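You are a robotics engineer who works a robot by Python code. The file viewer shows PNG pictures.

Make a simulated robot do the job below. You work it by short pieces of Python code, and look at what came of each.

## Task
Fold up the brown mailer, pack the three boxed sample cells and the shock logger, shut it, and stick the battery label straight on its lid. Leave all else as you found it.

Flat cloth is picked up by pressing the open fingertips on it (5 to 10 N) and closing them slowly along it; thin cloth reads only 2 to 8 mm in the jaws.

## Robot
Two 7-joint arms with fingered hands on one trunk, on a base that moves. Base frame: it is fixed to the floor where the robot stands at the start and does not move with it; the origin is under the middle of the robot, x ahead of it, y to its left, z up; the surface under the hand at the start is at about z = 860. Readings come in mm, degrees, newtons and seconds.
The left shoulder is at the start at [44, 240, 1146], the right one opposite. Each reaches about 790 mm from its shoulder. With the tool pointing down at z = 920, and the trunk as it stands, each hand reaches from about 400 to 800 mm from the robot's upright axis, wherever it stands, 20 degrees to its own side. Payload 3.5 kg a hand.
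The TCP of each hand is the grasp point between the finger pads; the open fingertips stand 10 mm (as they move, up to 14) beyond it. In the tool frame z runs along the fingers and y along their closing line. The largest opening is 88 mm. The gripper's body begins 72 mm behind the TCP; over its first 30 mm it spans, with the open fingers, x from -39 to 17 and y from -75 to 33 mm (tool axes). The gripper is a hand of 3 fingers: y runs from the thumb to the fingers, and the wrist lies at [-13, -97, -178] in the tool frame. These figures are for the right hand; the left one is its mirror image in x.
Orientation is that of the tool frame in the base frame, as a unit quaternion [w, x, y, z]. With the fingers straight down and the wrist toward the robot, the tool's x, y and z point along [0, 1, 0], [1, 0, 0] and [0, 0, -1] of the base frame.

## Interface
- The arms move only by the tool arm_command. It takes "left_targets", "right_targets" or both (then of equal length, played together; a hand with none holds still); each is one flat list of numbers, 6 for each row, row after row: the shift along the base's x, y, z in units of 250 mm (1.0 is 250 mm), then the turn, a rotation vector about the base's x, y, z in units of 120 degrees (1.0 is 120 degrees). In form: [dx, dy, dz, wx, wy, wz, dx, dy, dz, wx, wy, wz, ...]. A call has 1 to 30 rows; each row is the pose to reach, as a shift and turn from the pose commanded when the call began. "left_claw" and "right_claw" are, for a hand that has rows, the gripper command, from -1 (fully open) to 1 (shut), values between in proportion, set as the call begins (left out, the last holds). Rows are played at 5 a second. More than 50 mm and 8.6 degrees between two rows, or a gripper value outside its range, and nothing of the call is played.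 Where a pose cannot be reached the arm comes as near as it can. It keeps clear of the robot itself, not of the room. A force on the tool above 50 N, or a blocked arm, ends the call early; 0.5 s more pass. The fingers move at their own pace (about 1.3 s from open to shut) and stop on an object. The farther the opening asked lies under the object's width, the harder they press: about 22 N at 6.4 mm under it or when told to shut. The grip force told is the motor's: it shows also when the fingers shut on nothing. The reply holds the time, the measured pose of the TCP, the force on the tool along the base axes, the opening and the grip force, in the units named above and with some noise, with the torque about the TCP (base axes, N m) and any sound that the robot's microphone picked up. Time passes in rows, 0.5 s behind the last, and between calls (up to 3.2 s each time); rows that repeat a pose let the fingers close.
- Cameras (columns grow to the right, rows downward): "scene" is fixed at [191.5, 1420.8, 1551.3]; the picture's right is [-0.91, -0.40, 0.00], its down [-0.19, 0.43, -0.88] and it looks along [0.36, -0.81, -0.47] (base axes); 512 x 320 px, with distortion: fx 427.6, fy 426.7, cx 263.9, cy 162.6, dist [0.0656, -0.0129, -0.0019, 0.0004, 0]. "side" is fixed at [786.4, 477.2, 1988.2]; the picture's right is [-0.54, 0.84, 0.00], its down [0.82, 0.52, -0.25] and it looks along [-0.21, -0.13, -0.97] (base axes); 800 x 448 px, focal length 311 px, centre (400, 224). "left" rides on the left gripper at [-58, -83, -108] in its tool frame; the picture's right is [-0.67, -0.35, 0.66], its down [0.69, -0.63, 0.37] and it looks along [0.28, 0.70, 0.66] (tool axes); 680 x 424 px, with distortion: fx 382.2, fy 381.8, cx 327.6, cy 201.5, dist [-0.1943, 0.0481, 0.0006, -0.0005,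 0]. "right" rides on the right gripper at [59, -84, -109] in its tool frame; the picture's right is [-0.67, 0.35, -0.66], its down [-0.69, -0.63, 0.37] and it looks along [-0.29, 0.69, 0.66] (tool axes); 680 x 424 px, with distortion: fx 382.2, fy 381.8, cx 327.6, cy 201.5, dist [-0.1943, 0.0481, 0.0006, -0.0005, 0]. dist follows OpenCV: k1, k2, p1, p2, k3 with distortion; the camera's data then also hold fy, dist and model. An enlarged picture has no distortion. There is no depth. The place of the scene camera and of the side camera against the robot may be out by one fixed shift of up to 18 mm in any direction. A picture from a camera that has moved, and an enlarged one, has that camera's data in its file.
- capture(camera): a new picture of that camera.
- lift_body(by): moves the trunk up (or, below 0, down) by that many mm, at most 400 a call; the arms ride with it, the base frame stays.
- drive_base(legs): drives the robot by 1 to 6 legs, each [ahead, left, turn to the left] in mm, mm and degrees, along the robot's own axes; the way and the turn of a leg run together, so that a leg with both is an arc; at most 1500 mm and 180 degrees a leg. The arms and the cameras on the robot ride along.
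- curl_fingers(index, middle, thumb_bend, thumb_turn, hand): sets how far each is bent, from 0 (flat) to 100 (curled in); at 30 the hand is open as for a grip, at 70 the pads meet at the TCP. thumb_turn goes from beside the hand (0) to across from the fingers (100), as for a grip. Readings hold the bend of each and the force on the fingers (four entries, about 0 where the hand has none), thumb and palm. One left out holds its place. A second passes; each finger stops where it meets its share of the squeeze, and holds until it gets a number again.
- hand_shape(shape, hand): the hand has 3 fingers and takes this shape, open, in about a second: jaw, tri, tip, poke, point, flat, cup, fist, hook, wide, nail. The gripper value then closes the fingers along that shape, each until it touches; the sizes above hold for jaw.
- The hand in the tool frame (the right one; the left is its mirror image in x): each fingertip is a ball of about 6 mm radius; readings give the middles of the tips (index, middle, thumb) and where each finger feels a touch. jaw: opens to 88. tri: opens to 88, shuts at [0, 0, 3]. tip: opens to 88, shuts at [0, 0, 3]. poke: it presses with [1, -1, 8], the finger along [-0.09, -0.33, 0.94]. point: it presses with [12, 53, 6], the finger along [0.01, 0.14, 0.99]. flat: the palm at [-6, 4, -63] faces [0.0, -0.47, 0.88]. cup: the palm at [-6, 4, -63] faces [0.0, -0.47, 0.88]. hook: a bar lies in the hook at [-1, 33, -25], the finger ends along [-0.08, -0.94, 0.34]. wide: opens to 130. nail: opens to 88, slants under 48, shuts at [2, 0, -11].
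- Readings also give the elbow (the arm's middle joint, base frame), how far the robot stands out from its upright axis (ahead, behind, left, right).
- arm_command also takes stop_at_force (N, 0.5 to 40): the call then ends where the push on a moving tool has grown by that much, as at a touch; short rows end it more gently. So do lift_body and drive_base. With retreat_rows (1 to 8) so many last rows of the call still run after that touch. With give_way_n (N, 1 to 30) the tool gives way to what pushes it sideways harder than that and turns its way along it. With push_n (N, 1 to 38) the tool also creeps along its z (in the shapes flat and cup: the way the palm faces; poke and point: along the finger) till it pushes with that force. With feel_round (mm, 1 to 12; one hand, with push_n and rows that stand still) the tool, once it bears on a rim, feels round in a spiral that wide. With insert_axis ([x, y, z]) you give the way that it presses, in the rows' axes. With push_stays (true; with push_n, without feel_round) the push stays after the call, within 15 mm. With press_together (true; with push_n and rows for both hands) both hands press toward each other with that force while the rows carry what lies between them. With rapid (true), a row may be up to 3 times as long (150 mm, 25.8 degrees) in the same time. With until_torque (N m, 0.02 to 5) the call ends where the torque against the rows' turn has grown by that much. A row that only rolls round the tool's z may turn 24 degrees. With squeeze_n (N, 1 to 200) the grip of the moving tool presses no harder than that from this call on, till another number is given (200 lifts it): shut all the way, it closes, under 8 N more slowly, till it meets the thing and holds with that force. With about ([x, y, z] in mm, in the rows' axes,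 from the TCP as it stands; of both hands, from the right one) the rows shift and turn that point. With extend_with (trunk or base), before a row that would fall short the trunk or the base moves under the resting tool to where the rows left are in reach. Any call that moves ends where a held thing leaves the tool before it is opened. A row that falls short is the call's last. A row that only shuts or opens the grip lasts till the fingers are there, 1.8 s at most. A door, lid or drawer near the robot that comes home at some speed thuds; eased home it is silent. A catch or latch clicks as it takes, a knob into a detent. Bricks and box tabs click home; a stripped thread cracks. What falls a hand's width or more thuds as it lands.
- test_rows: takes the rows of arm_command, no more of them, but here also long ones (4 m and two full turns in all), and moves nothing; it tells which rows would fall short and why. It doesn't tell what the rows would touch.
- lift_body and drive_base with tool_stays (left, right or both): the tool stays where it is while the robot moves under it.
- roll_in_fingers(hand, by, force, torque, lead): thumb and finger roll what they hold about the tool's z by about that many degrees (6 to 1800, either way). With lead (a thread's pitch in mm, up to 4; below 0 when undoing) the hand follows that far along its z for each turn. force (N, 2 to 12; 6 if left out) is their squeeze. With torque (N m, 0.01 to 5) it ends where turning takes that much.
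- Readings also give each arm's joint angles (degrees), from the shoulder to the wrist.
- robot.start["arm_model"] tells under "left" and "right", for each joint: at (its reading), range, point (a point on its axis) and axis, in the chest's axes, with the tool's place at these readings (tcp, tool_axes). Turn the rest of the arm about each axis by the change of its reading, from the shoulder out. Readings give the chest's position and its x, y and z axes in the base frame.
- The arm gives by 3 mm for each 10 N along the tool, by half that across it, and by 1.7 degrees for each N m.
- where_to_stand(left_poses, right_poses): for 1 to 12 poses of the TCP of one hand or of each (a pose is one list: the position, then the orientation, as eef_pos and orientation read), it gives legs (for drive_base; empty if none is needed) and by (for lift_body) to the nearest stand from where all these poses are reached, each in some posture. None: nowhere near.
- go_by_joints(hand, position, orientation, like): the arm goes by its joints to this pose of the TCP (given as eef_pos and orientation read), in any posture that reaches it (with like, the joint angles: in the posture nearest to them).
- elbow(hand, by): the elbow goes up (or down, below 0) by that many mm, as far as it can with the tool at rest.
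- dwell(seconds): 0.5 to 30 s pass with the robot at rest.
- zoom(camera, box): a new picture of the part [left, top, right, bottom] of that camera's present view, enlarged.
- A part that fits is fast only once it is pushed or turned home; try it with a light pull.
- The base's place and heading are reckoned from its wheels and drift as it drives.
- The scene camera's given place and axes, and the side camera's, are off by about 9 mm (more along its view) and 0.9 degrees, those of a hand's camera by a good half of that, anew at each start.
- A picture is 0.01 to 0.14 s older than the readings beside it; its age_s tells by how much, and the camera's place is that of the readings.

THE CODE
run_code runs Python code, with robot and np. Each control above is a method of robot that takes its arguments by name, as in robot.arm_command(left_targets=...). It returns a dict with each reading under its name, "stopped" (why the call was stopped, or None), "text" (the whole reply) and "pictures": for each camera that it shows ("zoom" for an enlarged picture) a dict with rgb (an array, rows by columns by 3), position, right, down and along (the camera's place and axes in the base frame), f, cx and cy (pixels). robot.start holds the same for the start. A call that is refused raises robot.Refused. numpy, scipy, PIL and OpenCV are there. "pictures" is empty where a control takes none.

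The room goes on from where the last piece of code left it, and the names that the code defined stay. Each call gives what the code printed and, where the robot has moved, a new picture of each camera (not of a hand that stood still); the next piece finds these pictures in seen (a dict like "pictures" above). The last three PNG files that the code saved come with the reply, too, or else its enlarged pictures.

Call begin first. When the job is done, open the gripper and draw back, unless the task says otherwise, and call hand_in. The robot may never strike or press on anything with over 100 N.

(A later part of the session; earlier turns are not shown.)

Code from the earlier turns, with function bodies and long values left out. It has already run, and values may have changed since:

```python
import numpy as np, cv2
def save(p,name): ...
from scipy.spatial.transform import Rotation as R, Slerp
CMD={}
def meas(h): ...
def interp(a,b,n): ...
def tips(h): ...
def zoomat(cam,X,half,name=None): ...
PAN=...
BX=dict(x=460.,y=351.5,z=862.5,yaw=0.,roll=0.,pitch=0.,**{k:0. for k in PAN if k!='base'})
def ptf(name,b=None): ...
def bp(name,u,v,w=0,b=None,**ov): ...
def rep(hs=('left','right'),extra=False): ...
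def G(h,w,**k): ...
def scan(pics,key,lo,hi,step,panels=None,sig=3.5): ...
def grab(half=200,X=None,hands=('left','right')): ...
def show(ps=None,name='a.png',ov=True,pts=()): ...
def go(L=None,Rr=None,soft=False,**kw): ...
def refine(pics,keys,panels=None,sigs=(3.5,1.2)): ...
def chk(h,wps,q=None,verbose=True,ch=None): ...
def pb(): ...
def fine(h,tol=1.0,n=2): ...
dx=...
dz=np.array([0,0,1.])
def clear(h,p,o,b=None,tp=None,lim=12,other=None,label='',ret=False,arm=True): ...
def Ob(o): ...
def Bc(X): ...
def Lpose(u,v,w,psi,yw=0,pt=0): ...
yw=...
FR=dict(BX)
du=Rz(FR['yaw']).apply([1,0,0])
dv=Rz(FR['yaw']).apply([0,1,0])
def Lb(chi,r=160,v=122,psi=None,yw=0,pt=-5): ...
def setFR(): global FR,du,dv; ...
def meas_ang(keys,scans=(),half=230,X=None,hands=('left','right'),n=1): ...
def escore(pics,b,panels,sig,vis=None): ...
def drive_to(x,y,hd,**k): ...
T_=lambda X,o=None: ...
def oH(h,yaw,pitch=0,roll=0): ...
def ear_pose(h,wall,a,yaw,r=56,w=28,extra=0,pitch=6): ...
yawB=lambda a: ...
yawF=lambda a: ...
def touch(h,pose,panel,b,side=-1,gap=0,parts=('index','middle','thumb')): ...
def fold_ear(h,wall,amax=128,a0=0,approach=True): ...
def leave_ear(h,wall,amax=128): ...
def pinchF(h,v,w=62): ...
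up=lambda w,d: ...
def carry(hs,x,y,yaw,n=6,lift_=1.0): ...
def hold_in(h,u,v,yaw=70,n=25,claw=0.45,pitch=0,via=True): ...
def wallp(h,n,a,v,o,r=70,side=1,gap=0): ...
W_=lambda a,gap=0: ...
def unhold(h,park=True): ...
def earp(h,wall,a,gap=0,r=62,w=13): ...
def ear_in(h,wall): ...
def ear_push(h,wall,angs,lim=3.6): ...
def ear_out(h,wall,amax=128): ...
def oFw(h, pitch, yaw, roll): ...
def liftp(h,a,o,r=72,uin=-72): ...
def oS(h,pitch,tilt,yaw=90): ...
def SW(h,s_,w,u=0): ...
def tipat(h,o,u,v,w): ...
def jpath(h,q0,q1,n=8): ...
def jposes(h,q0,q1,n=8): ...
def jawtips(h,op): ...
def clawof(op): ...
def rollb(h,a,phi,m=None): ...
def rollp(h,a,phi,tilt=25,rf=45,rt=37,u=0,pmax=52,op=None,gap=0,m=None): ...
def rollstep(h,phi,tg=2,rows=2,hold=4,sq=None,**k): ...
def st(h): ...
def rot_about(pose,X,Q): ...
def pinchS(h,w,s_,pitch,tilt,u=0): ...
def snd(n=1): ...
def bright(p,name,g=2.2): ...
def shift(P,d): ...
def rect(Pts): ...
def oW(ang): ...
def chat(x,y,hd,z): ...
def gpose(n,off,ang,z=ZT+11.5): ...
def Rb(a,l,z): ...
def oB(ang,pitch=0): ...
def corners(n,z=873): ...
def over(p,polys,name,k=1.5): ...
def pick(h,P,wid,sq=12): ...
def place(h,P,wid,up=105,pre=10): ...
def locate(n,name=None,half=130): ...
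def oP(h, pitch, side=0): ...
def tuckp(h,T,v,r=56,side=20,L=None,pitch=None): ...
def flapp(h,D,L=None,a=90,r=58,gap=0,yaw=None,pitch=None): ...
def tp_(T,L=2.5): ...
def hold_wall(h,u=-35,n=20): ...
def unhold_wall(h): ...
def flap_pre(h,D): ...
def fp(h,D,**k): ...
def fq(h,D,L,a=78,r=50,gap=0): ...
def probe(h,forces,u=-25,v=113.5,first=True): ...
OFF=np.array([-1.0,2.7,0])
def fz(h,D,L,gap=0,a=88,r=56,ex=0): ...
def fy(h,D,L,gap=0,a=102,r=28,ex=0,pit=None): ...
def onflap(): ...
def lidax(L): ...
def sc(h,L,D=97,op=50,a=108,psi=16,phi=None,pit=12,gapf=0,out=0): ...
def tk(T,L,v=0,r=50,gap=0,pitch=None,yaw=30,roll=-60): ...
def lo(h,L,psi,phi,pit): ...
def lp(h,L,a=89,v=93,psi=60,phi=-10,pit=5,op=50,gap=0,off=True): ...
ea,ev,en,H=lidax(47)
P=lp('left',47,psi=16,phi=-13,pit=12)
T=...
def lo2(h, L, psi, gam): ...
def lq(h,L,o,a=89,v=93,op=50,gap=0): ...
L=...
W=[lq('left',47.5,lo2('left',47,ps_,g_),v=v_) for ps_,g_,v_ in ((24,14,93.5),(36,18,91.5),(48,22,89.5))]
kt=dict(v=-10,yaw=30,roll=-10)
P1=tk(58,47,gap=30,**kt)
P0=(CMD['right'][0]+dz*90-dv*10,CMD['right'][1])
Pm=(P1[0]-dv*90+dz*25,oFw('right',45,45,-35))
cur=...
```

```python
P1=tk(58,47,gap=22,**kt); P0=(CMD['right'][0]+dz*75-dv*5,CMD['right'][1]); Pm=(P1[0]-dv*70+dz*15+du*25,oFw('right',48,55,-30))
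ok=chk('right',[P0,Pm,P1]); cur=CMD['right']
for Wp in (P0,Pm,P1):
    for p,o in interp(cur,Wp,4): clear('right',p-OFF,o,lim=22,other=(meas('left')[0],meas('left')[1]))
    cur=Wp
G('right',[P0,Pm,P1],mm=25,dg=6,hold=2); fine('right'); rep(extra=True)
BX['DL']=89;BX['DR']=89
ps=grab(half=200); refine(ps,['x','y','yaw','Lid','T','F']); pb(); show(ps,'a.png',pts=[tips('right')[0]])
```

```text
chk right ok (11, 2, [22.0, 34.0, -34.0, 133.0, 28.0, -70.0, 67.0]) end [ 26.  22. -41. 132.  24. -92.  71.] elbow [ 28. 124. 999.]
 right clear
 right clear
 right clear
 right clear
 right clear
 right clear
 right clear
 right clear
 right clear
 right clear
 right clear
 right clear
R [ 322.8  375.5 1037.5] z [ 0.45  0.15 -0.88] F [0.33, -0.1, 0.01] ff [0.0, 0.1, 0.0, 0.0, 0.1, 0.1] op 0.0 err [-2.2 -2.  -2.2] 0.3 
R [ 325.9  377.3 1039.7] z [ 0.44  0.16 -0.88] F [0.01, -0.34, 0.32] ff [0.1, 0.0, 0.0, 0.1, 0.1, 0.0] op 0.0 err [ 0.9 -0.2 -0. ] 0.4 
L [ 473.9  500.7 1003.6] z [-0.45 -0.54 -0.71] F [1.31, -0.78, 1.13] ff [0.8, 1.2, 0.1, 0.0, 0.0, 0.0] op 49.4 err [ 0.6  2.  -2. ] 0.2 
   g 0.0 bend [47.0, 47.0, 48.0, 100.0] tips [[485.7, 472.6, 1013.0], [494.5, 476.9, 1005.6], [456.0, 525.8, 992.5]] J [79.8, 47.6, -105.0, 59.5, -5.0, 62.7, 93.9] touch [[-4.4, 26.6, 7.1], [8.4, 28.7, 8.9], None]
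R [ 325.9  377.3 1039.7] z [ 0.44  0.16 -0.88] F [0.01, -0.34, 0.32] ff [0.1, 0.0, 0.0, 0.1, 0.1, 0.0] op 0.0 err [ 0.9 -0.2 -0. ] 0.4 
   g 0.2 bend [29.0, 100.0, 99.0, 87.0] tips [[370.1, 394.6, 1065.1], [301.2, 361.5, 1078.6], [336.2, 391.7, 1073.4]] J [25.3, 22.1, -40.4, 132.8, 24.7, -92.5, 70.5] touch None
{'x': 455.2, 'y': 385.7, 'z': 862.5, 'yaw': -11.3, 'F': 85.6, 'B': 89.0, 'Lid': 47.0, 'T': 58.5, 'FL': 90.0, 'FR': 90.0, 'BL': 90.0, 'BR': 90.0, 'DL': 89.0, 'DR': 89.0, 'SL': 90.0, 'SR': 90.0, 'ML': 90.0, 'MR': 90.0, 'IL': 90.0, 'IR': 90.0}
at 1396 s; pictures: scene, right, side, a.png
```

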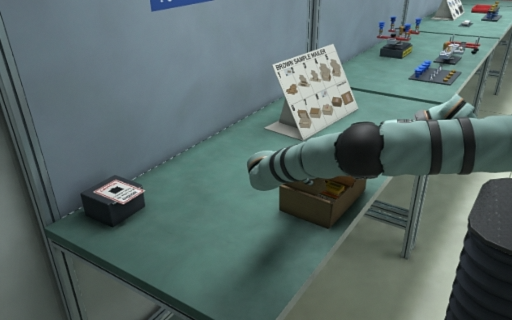

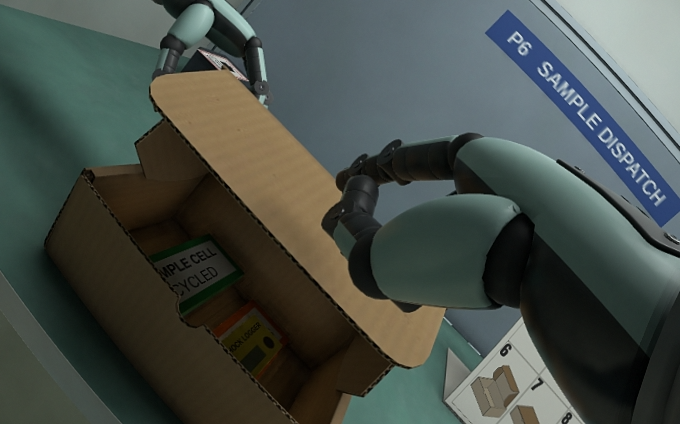

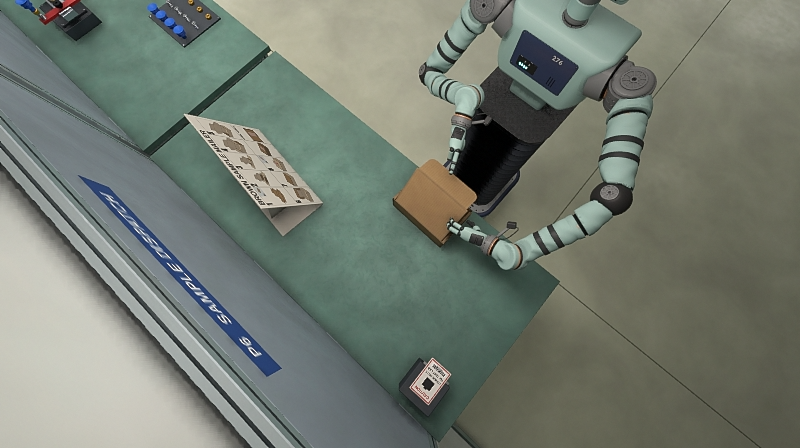

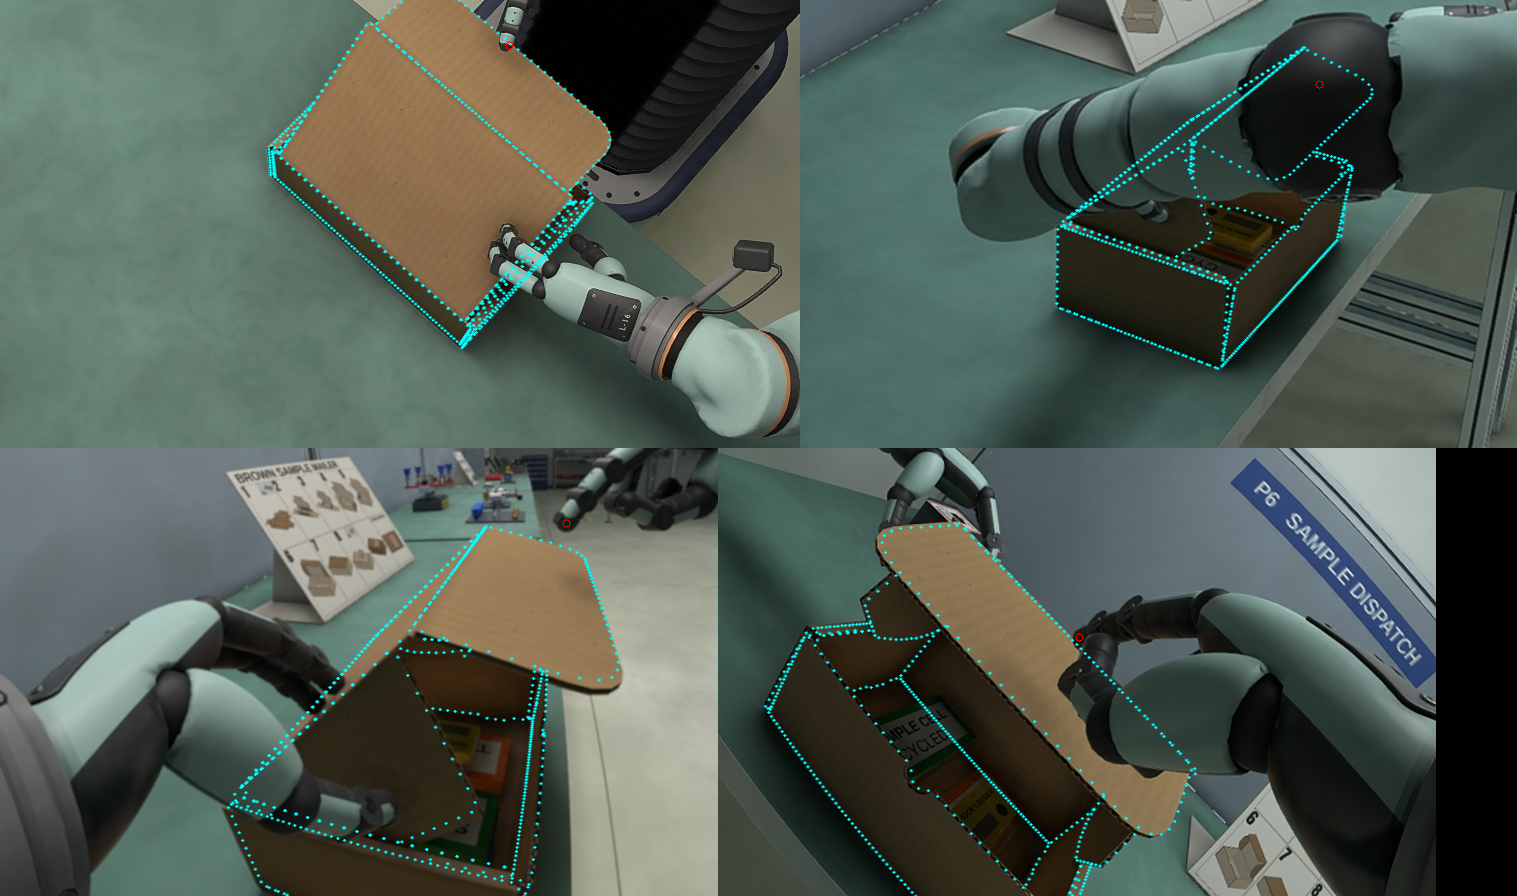

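```python
G('right',tk(58,47,gap=2,**kt),mm=7,quiet=True)
TL=[(62,47),(68,47.5),(74,48),(80,48.5),(86,49),(92,50)]
lo_=lambda L:lo2('left',47+(L-47)*0.6,48,22)
go(L=[lq('left',L,lo_(L),v=89.5) for T,L in TL],Rr=[tk(T,L,**kt) for T,L in TL],mm=5,dg=3,hold=2,soft=True)
BX.update(T=90,Lid=51)
ps=grab(half=200); scan(ps,'Lid',44,62,1,panels=['Lid','DL','DR']); scan(ps,'T',70,110,1); refine(ps,['Lid','T']); pb(); show(ps,'a.png',pts=[tips('right')[0]])
def ontuck():
    Rm,t=ptf('T'); x=(tips('right')[0]-OFF-t)@Rm; print('finger on tuck r,v,n',np.round([x[0]-307.5,x[1],x[2]],1),'tuck tip',Bc(bp('T',382,0)),'wall top',Bc(bp('F',-157,0)))
ontuck()
```

```text
L [ 471.3  500.9 1001.8] z [-0.43 -0.55 -0.72] F [-0.09, -0.32, 0.06] ff [0.0, 0.1, 0.0, 0.0, 0.1, 0.0] op 49.6 err [ 0.3  1.3 -0.5] 0.2 
R [348.  380.4 972.2] z [ 0.69  0.24 -0.69] F [-2.66, -0.06, 2.7] ff [3.5, 0.0, 0.0, 0.0, 0.0, 0.0] op 0.0 err [0.5 1.5 2.3] 0.3 
{'x': 455.2, 'y': 385.7, 'z': 862.5, 'yaw': -11.3, 'F': 85.6, 'B': 89.0, 'Lid': 51.0, 'T': 86.4, 'FL': 90.0, 'FR': 90.0, 'BL': 90.0, 'BR': 90.0, 'DL': 89.0, 'DR': 89.0, 'SL': 90.0, 'SR': 90.0, 'ML': 90.0, 'MR': 90.0, 'IL': 90.0, 'IR': 90.0}
finger on tuck r,v,n [45.2 -8.2 -5.2] tuck tip [-88.9   0.6 122.5] wall top [-82.3   0.6  79.3]
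at 1400 s; pictures: scene, right, side, a.png
```

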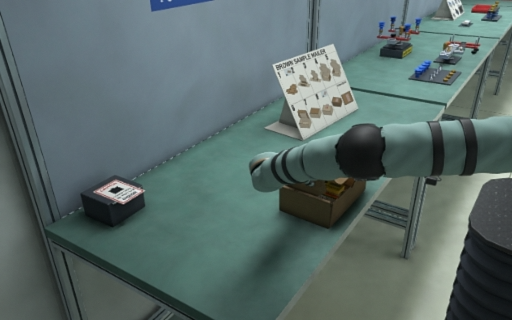

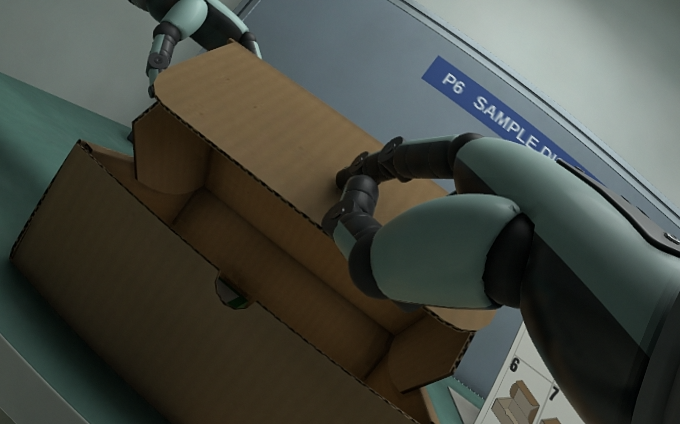

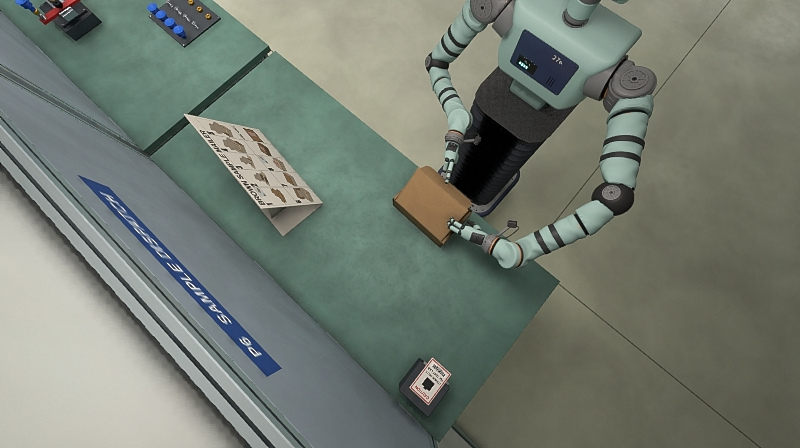

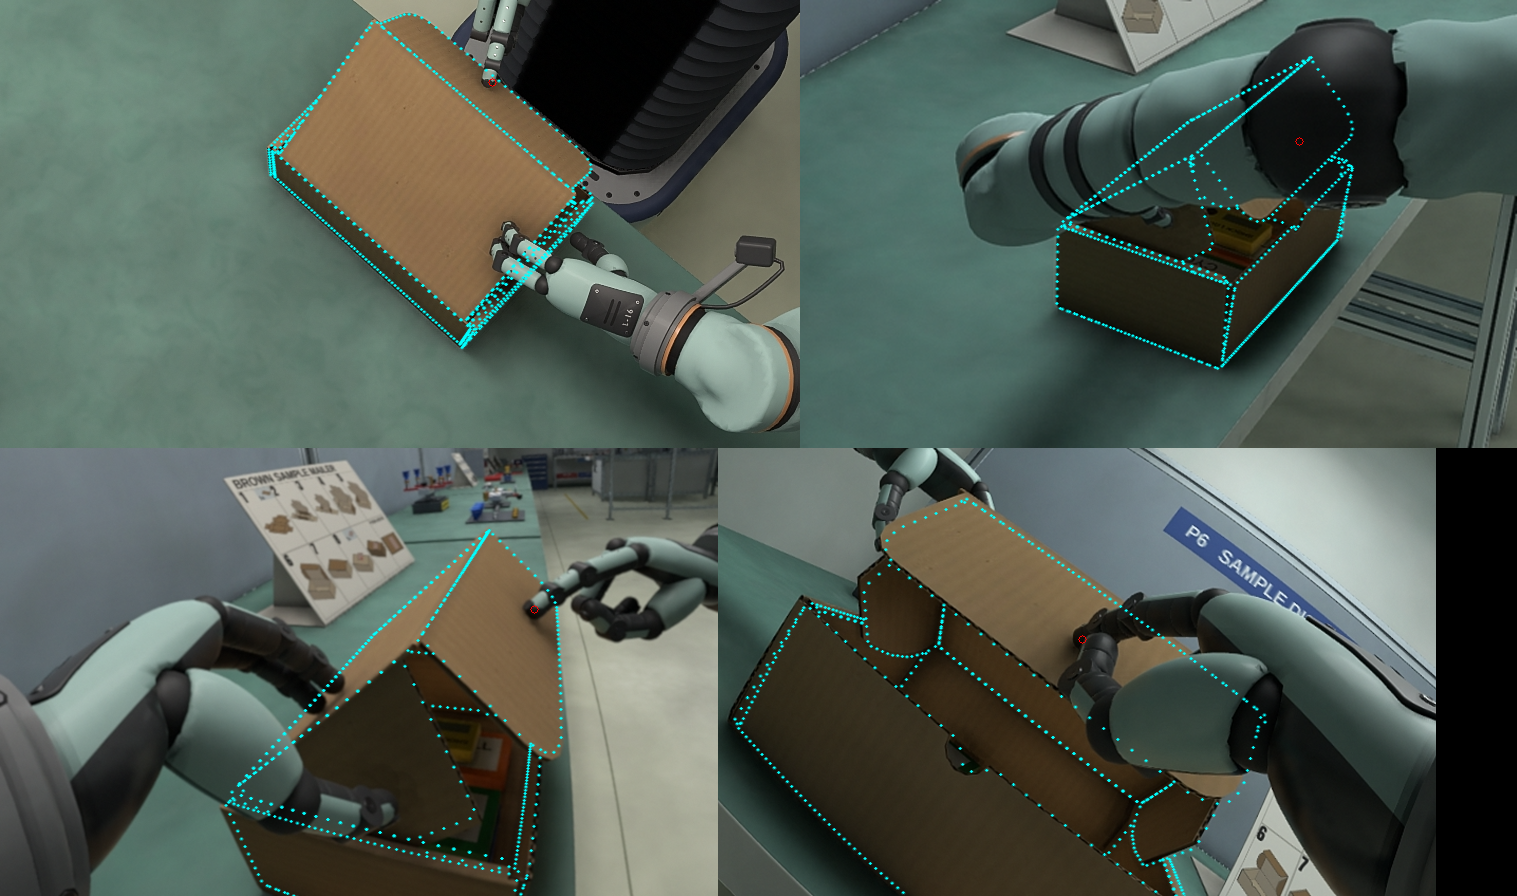

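```python
TL=[(94,52),(98,53.5),(102,55),(106,56),(109,56.5)]
go(L=[lq('left',L+0.5,lo_(L),v=89.5) for T,L in TL],Rr=[tk(T,L,r=49,**kt) for T,L in TL],mm=5,dg=3,hold=2,soft=True)
BX.update(T=103,Lid=57)
ps=grab(half=200); scan(ps,'Lid',50,66,1,panels=['Lid','DL','DR']); scan(ps,'T',85,115,1); refine(ps,['x','y','yaw','Lid','T']); pb(); show(ps,'a.png',pts=[tips('right')[0]]); ontuck()
p=zoomat('left',bp('T',382,60)+OFF,90); save(bright(p['rgb']) if False else p['rgb'],'b.png')
```

```text
L [465.7 503.1 991.6] z [-0.38 -0.56 -0.74] F [1.03, -0.12, 1.93] ff [0.0, 2.6, 0.0, 0.0, 0.1, 0.0] op 50.1 err [ 1.3  2.2 -1.6] 0.5 
R [360.  379.8 940.3] z [ 0.8   0.28 -0.53] F [-2.86, -0.32, 1.18] ff [2.7, 0.0, 0.0, 0.1, 0.0, 0.1] op 80.7 err [-1.9 -0.5  1.3] 0.3 
{'x': 464.2, 'y': 383.7, 'z': 862.5, 'yaw': -8.9, 'F': 85.6, 'B': 89.0, 'Lid': 60.0, 'T': 78.1, 'FL': 90.0, 'FR': 90.0, 'BL': 90.0, 'BR': 90.0, 'DL': 89.0, 'DR': 89.0, 'SL': 90.0, 'SR': 90.0, 'ML': 90.0, 'MR': 90.0, 'IL': 90.0, 'IR': 90.0}
finger on tuck r,v,n [45.3 -7.3  5.8] tuck tip [-92.6  -3.8 102.7] wall top [-73.   -3.   79.3]
Traceback (most recent call last):
  File "code185", line 5, in <module>
    p=zoomat('left',bp('T',382,60)+OFF,90); save(bright(p['rgb']) if False else p['rgb'],'b.png')
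                                            ~~~~^^^^^^^^^^^^^^^^^^^^^^^^^^^^^^^^^^^^^^^^^^^^^^^^^
  File "code1", line 7, in save
    Image.fromarray(np.asarray(p['rgb']).astype(np.uint8)).save(name)
                               ~^^^^^^^
IndexError: only integers, slices (`:`), ellipsis (`...`), numpy.newaxis (`None`) and integer or boolean arrays are valid indices
at 1403 s; pictures: scene, right, left, side, a.png
```

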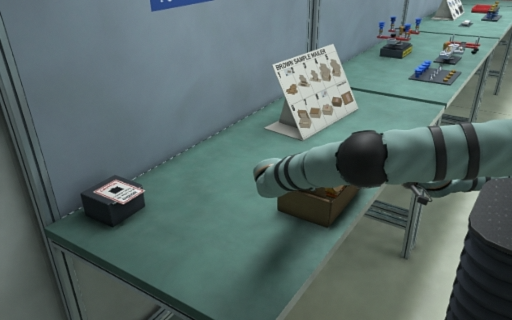

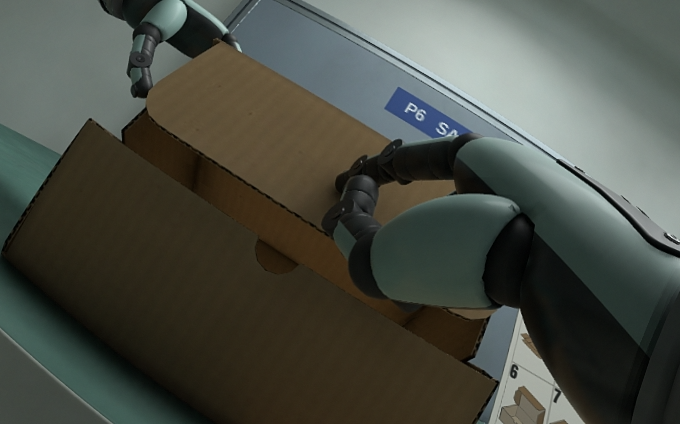

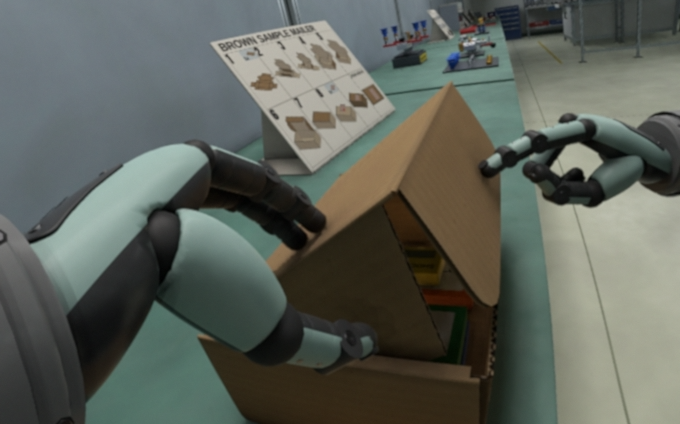

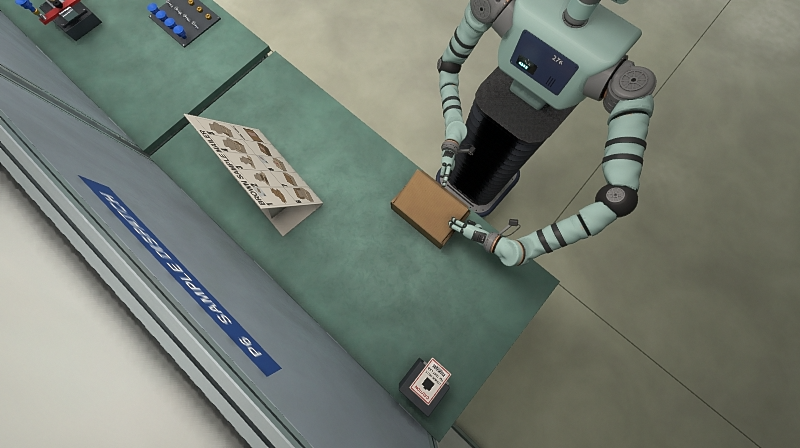

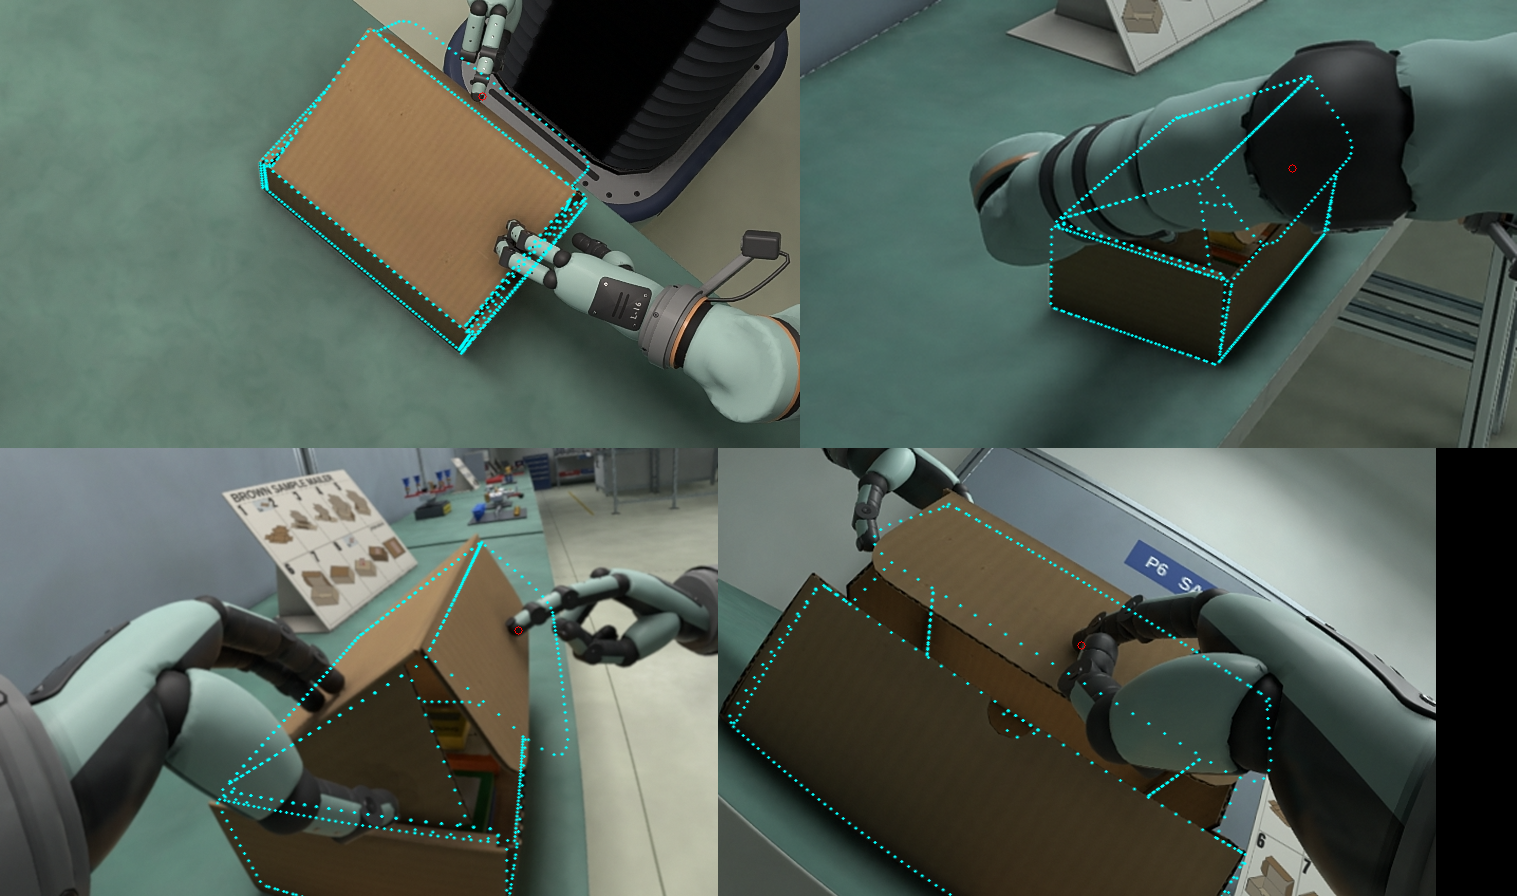

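```python
import itertools
B0=dict(BX); best=[]
for dx,yw,L,T in itertools.product((-2,0,2,4),(-9.4,-8.7,-8),(54,56,58,60),(90,94,98,102)):
    b=dict(B0,x=B0['x']+dx,yaw=yw,Lid=L,T=T); best.append((escore(ps,b,list(PAN),2.0)[0],dx,yw,L,T))
best.sort(reverse=True); print(np.round(best[:8],1))
_,dx,yw,L,T=best[0]; BX.update(x=B0['x']+dx,yaw=yw,Lid=L,T=T)
refine(ps,['x','y','yaw','Lid','T','F'],sigs=(1.2,)); pb(); show(ps,'a.png',pts=[tips('right')[0]]+list(tips('left'))); ontuck()
ea,ev,en,H=lidax(BX['Lid']); print(((tips('left')-OFF-H)@np.array([ea,ev,en]).T).round(1))
```

```text
Traceback (most recent call last):
  File "code186", line 4, in <module>
    b=dict(B0,x=B0['x']+dx,yaw=yw,Lid=L,T=T); best.append((escore(ps,b,list(PAN),2.0)[0],dx,yw,L,T))
                                                           ~~~~~~^^^^^^^^^^^^^^^^^^^^
  File "code53", line 18, in escore
    E=[map_coordinates(J,[uv[:,1],uv[:,0]],order=1,cval=0) for J in p['_E'][sig]]
                                                                    ~~~~~~~^^^^^
KeyError: 2.0
at 1403 s; pictures: none, as the robot has not moved
```

```python
B0=dict(BX); best=[]
for dx,yw,L,T in itertools.product((-2,0,2,4),(-9.4,-8.7,-8),(54,56,58,60),(90,94,98,102)):
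    b=dict(B0,x=B0['x']+dx,yaw=yw,Lid=L,T=T); best.append((escore(ps,b,list(PAN),3.5)[0],dx,yw,L,T))
best.sort(reverse=True); print(np.round(best[:8],1))
_,dx,yw,L,T=best[0]; BX.update(x=B0['x']+dx,yaw=yw,Lid=L,T=T)
refine(ps,['x','y','yaw','Lid','T'],sigs=(1.2,)); pb(); show(ps,'a.png',pts=[tips('right')[0]]+list(tips('left'))); ontuck()
ea,ev,en,H=lidax(BX['Lid']); print(((tips('left')-OFF-H)@np.array([ea,ev,en]).T).round(1))
```

```text
[[194.2   0.   -8.7  60.   94. ]
 [193.2   0.   -9.4  60.   94. ]
 [191.    0.   -8.7  58.   94. ]
 [190.1   0.   -8.   60.   94. ]
 [189.9   0.   -9.4  58.   94. ]
 [189.2   0.   -8.7  56.   98. ]
 [188.2  -2.   -9.4  56.   98. ]
 [188.2   0.   -8.   58.   94. ]]
{'x': 464.2, 'y': 383.7, 'z': 862.5, 'yaw': -8.9, 'F': 85.6, 'B': 89.0, 'Lid': 59.6, 'T': 94.0, 'FL': 90.0, 'FR': 90.0, 'BL': 90.0, 'BR': 90.0, 'DL': 89.0, 'DR': 89.0, 'SL': 90.0, 'SR': 90.0, 'ML': 90.0, 'MR': 90.0, 'IL': 90.0, 'IR': 90.0}
finger on tuck r,v,n [46.3 -7.2 -6.6] tuck tip [-75.7  -3.2  92. ] wall top [-73.   -3.1  79.3]
[[ 97.3  89.8   9.5]
 [ 85.5  93.8   8.9]
 [114.4 137.6 -29.8]]
at 1403 s; pictures: a.png
```

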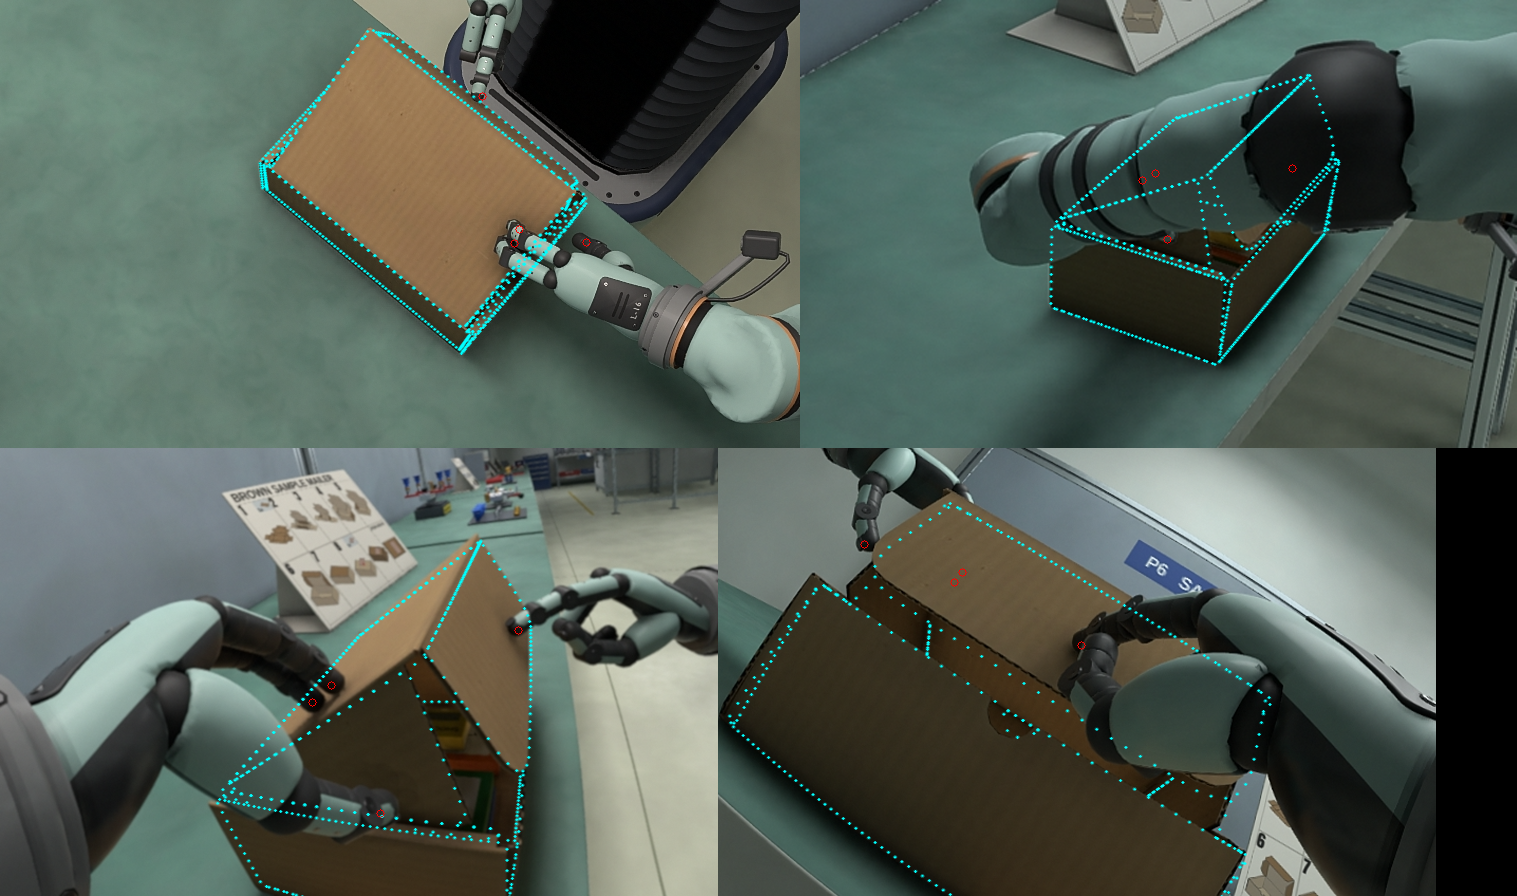

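```python
setFR(); BX['Lid']=58.6
kt=dict(v=-7,yaw=28,roll=-10)
TL=[(90,57.5),(82,57),(74,56.5),(66,56)]
go(L=[lq('left',L,lo_(L),v=91,a=91) for T,L in TL],Rr=[tk(T,L,r=47,**kt) for T,L in TL],mm=6,dg=3,soft=True,quiet=True)
G('right',tk(64,56,r=50,gap=14,**kt),mm=8,soft=True,quiet=True)
kt=dict(v=55,yaw=32,roll=-5)
W=[tk(66,56,r=56,gap=14,**kt),tk(85,56,r=56,**kt),tk(108,57,r=56,**kt),tk(104,65,r=56,**kt)]
chk('right',W)
for w,(T,L) in zip(W,((66,56),(85,56),(108,57),(104,65))): clear('right',*shift(w,-OFF),b=dict(T=T,Lid=L),lim=20,other=(meas('left')[0]-OFF,meas('left')[1]))
G('right',W[0],mm=15,hold=2); fine('right'); rep()
BX.update(T=70,Lid=56)
ps=grab(half=200); scan(ps,'Lid',50,64,1,panels=['Lid','DL','DR']); scan(ps,'T',55,90,1); refine(ps,['x','y','yaw','Lid','T']); pb(); show(ps,'a.png',pts=[tips('right')[0]]+list(tips('left'))); ontuck()
ea,ev,en,H=lidax(BX['Lid']); print(((tips('left')-OFF-H)@np.array([ea,ev,en]).T).round(1))
```

```text
chk right ok (19, 0, [20.0, 24.0, -49.0, 125.0, 2.0, -67.0, 68.0]) end [ 10.  11. -43.  92. -92. -19. 118.] elbow [-46. 190. 955.]
 right index2/T:14
 right index2/T:0 index1/T:12 middle0/T:17 middle1/T:17
 right index2/T:0 index1/T:10 middle1/F:15 middle0/F:17 middle2/F:19 thumb2/F:19 thumb1/F:20 middle0/T:20 middle1/T:20
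 right index2/T:0 index2/F:7 index1/T:10 middle1/F:11 middle0/F:11 index1/F:14 thumb2/F:17
R [334.8 431.8 988.7] z [ 0.54  0.24 -0.81] F [-0.04, 0.83, 0.07] ff [0.1, 0.1, 0.0, 0.1, 0.0, 0.0] op 80.7 err [ 1.8 -2.1  0.4] 0.5 
R [331.9 435.6 987.2] z [ 0.55  0.23 -0.8 ] F [0.48, -0.04, 0.34] ff [0.1, 0.0, 0.1, 0.0, 0.0, 0.0] op 80.7 err [-1.1  1.7 -1.1] 0.3 
L [468.8 502.4 994.5] z [-0.36 -0.57 -0.74] F [0.74, -0.53, 1.4] ff [0.1, 1.4, 0.0, 0.0, 0.0, 0.1] op 49.6 err [ 0.7  1.6 -1.1] 0.5 
R [331.9 435.6 987.2] z [ 0.55  0.23 -0.8 ] F [0.48, -0.04, 0.34] ff [0.1, 0.0, 0.1, 0.0, 0.0, 0.0] op 80.7 err [-1.1  1.7 -1.1] 0.3 
{'x': 464.2, 'y': 383.7, 'z': 862.5, 'yaw': -8.9, 'F': 85.6, 'B': 89.0, 'Lid': 58.0, 'T': 66.0, 'FL': 90.0, 'FR': 90.0, 'BL': 90.0, 'BR': 90.0, 'DL': 89.0, 'DR': 89.0, 'SL': 90.0, 'SR': 90.0, 'ML': 90.0, 'MR': 90.0, 'IL': 90.0, 'IR': 90.0}
finger on tuck r,v,n [ 52.   57.4 -25.6] tuck tip [-110.9    0.   121.1] wall top [-82.2   0.   79.3]
[[ 95.5  90.1  11.4]
 [ 83.3  95.2  10.5]
 [113.3 136.7 -29.2]]
at 1409 s; pictures: scene, right, left, side, a.png
```

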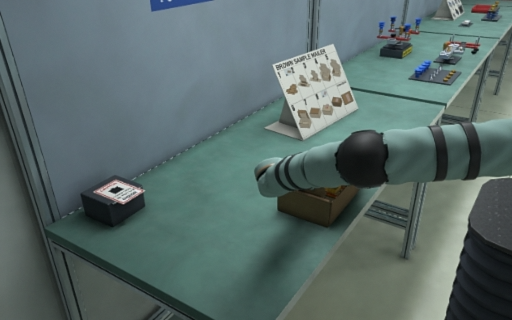

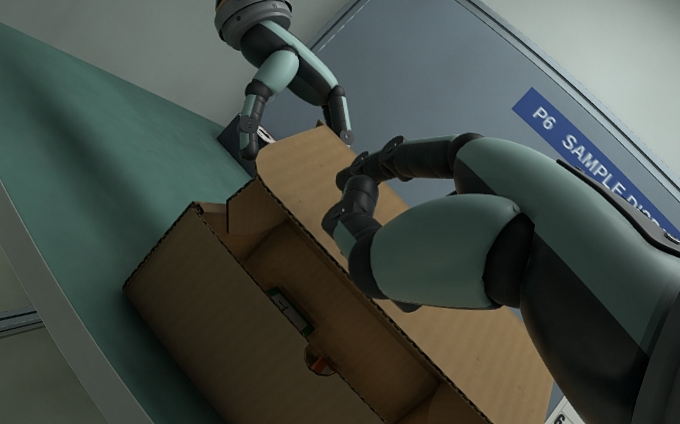

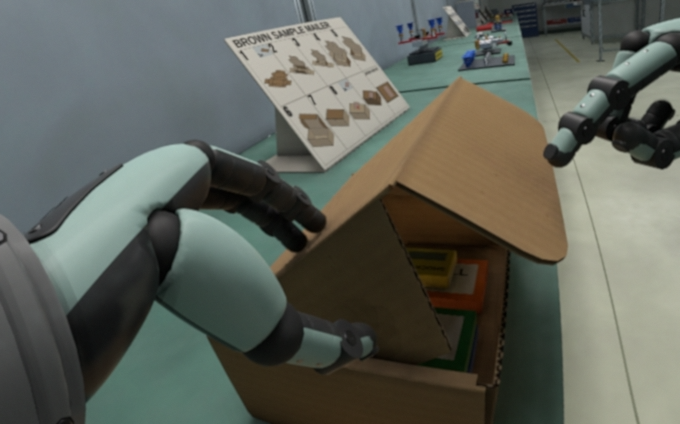

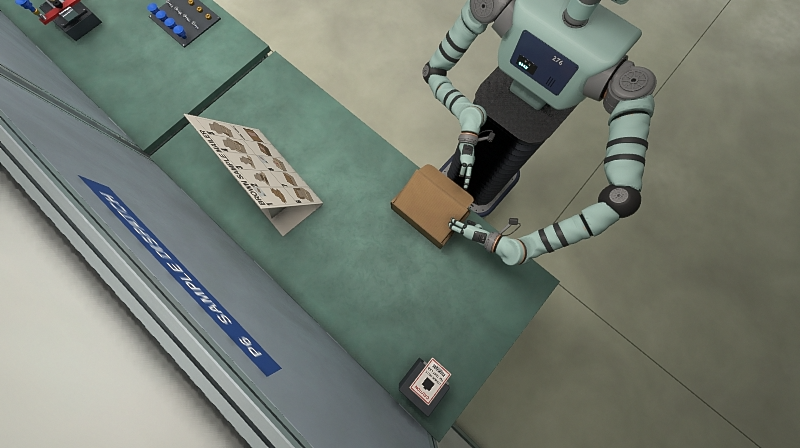

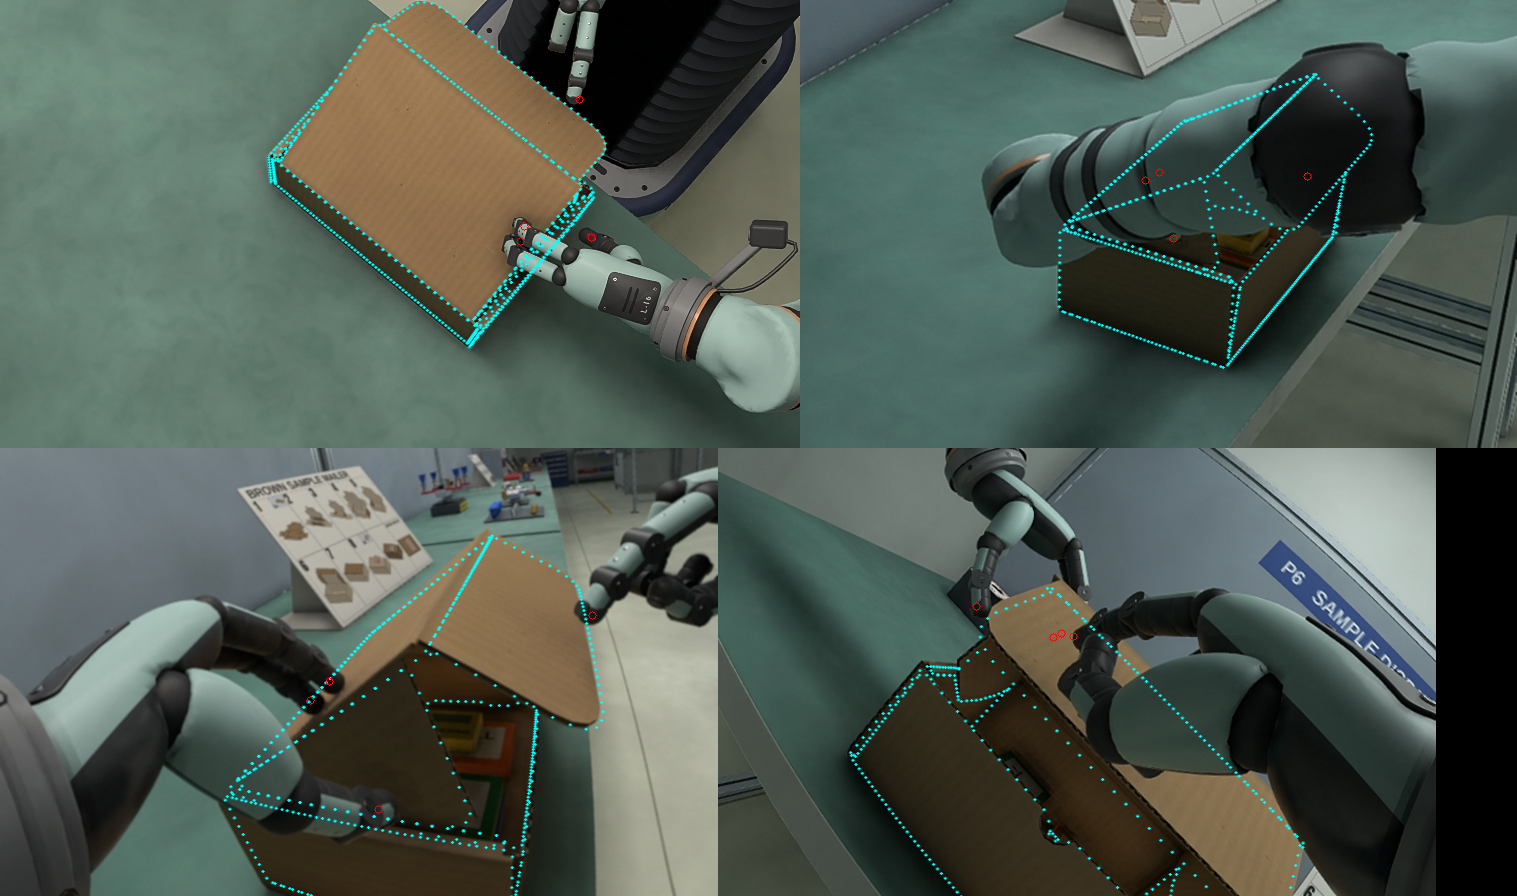

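```python
BX['Lid']=56
G('right',tk(67,56,r=56,gap=1,**kt),mm=7,quiet=True)
TL=[(72,56),(78,56),(84,56),(90,56),(95,56),(100,56),(104,56.3),(108,56.6)]
go(L=[lq('left',L+1,lo_(L),v=91,a=91+(T-66)*0.03) for T,L in TL],Rr=[tk(T,L,r=56,**kt) for T,L in TL],mm=4,dg=3,hold=2,soft=True)
def fitTL(Ls,Ts,dxs=(-3,0,3,6),dyw=(-1,0,1)):
    global ps
    ps=grab(half=200); B0=dict(BX); best=[]
    for dx,yw,L,T in itertools.product(dxs,dyw,Ls,Ts):
        b=dict(B0,x=B0['x']+dx,yaw=B0['yaw']+yw,Lid=L,T=T); best.append((escore(ps,b,list(PAN),3.5)[0],dx,yw,L,T))
    best.sort(reverse=True); print(np.round(best[:3],1))
    _,dx,yw,L,T=best[0]; BX.update(x=B0['x']+dx,yaw=B0['yaw']+yw,Lid=L,T=T)
    refine(ps,['x','y','yaw','Lid','T'],sigs=(1.2,)); pb(); show(ps,'a.png',pts=[tips('right')[0]]+list(tips('left'))); ontuck()
    ea,ev,en,H=lidax(BX['Lid']); print(((tips('left')-OFF-H)@np.array([ea,ev,en]).T).round(1))
fitTL((55,57,59),(94,98,102,106))
p=zoomat('left',bp('T',382,60)+OFF,80); save(p,'b.png')
```

```text
L [466.  502.7 992.1] z [-0.36 -0.57 -0.74] F [0.59, -0.71, 0.92] ff [0.0, 1.3, 0.1, 0.0, 0.1, 0.0] op 49.7 err [ 0.4  1.5 -2.2] 0.4 
R [378.2 435.  934.1] z [ 0.78  0.34 -0.53] F [-2.46, 1.05, 1.38] ff [3.0, 0.0, 0.1, 0.1, 0.1, 0.0] op 80.7 err [-2.6  0.9  1.2] 0.6 
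[[187.1   3.    0.   59.   94. ]
 [186.9   3.   -1.   59.   94. ]
 [183.3   3.    0.   57.   98. ]]
{'x': 466.2, 'y': 383.3, 'z': 862.5, 'yaw': -9.3, 'F': 85.6, 'B': 89.0, 'Lid': 60.4, 'T': 92.6, 'FL': 90.0, 'FR': 90.0, 'BL': 90.0, 'BR': 90.0, 'DL': 89.0, 'DR': 89.0, 'SL': 90.0, 'SR': 90.0, 'ML': 90.0, 'MR': 90.0, 'IL': 90.0, 'IR': 90.0}
finger on tuck r,v,n [47.6 56.1 -1.2] tuck tip [-84.6   0.5  90.6] wall top [-80.2   0.5  79.3]
[[ 98.4  90.1  10.5]
 [ 86.4  95.2   9.1]
 [118.2 136.3 -29.4]]
at 1415 s; pictures: scene, right, left, side, a.png, b.png
```

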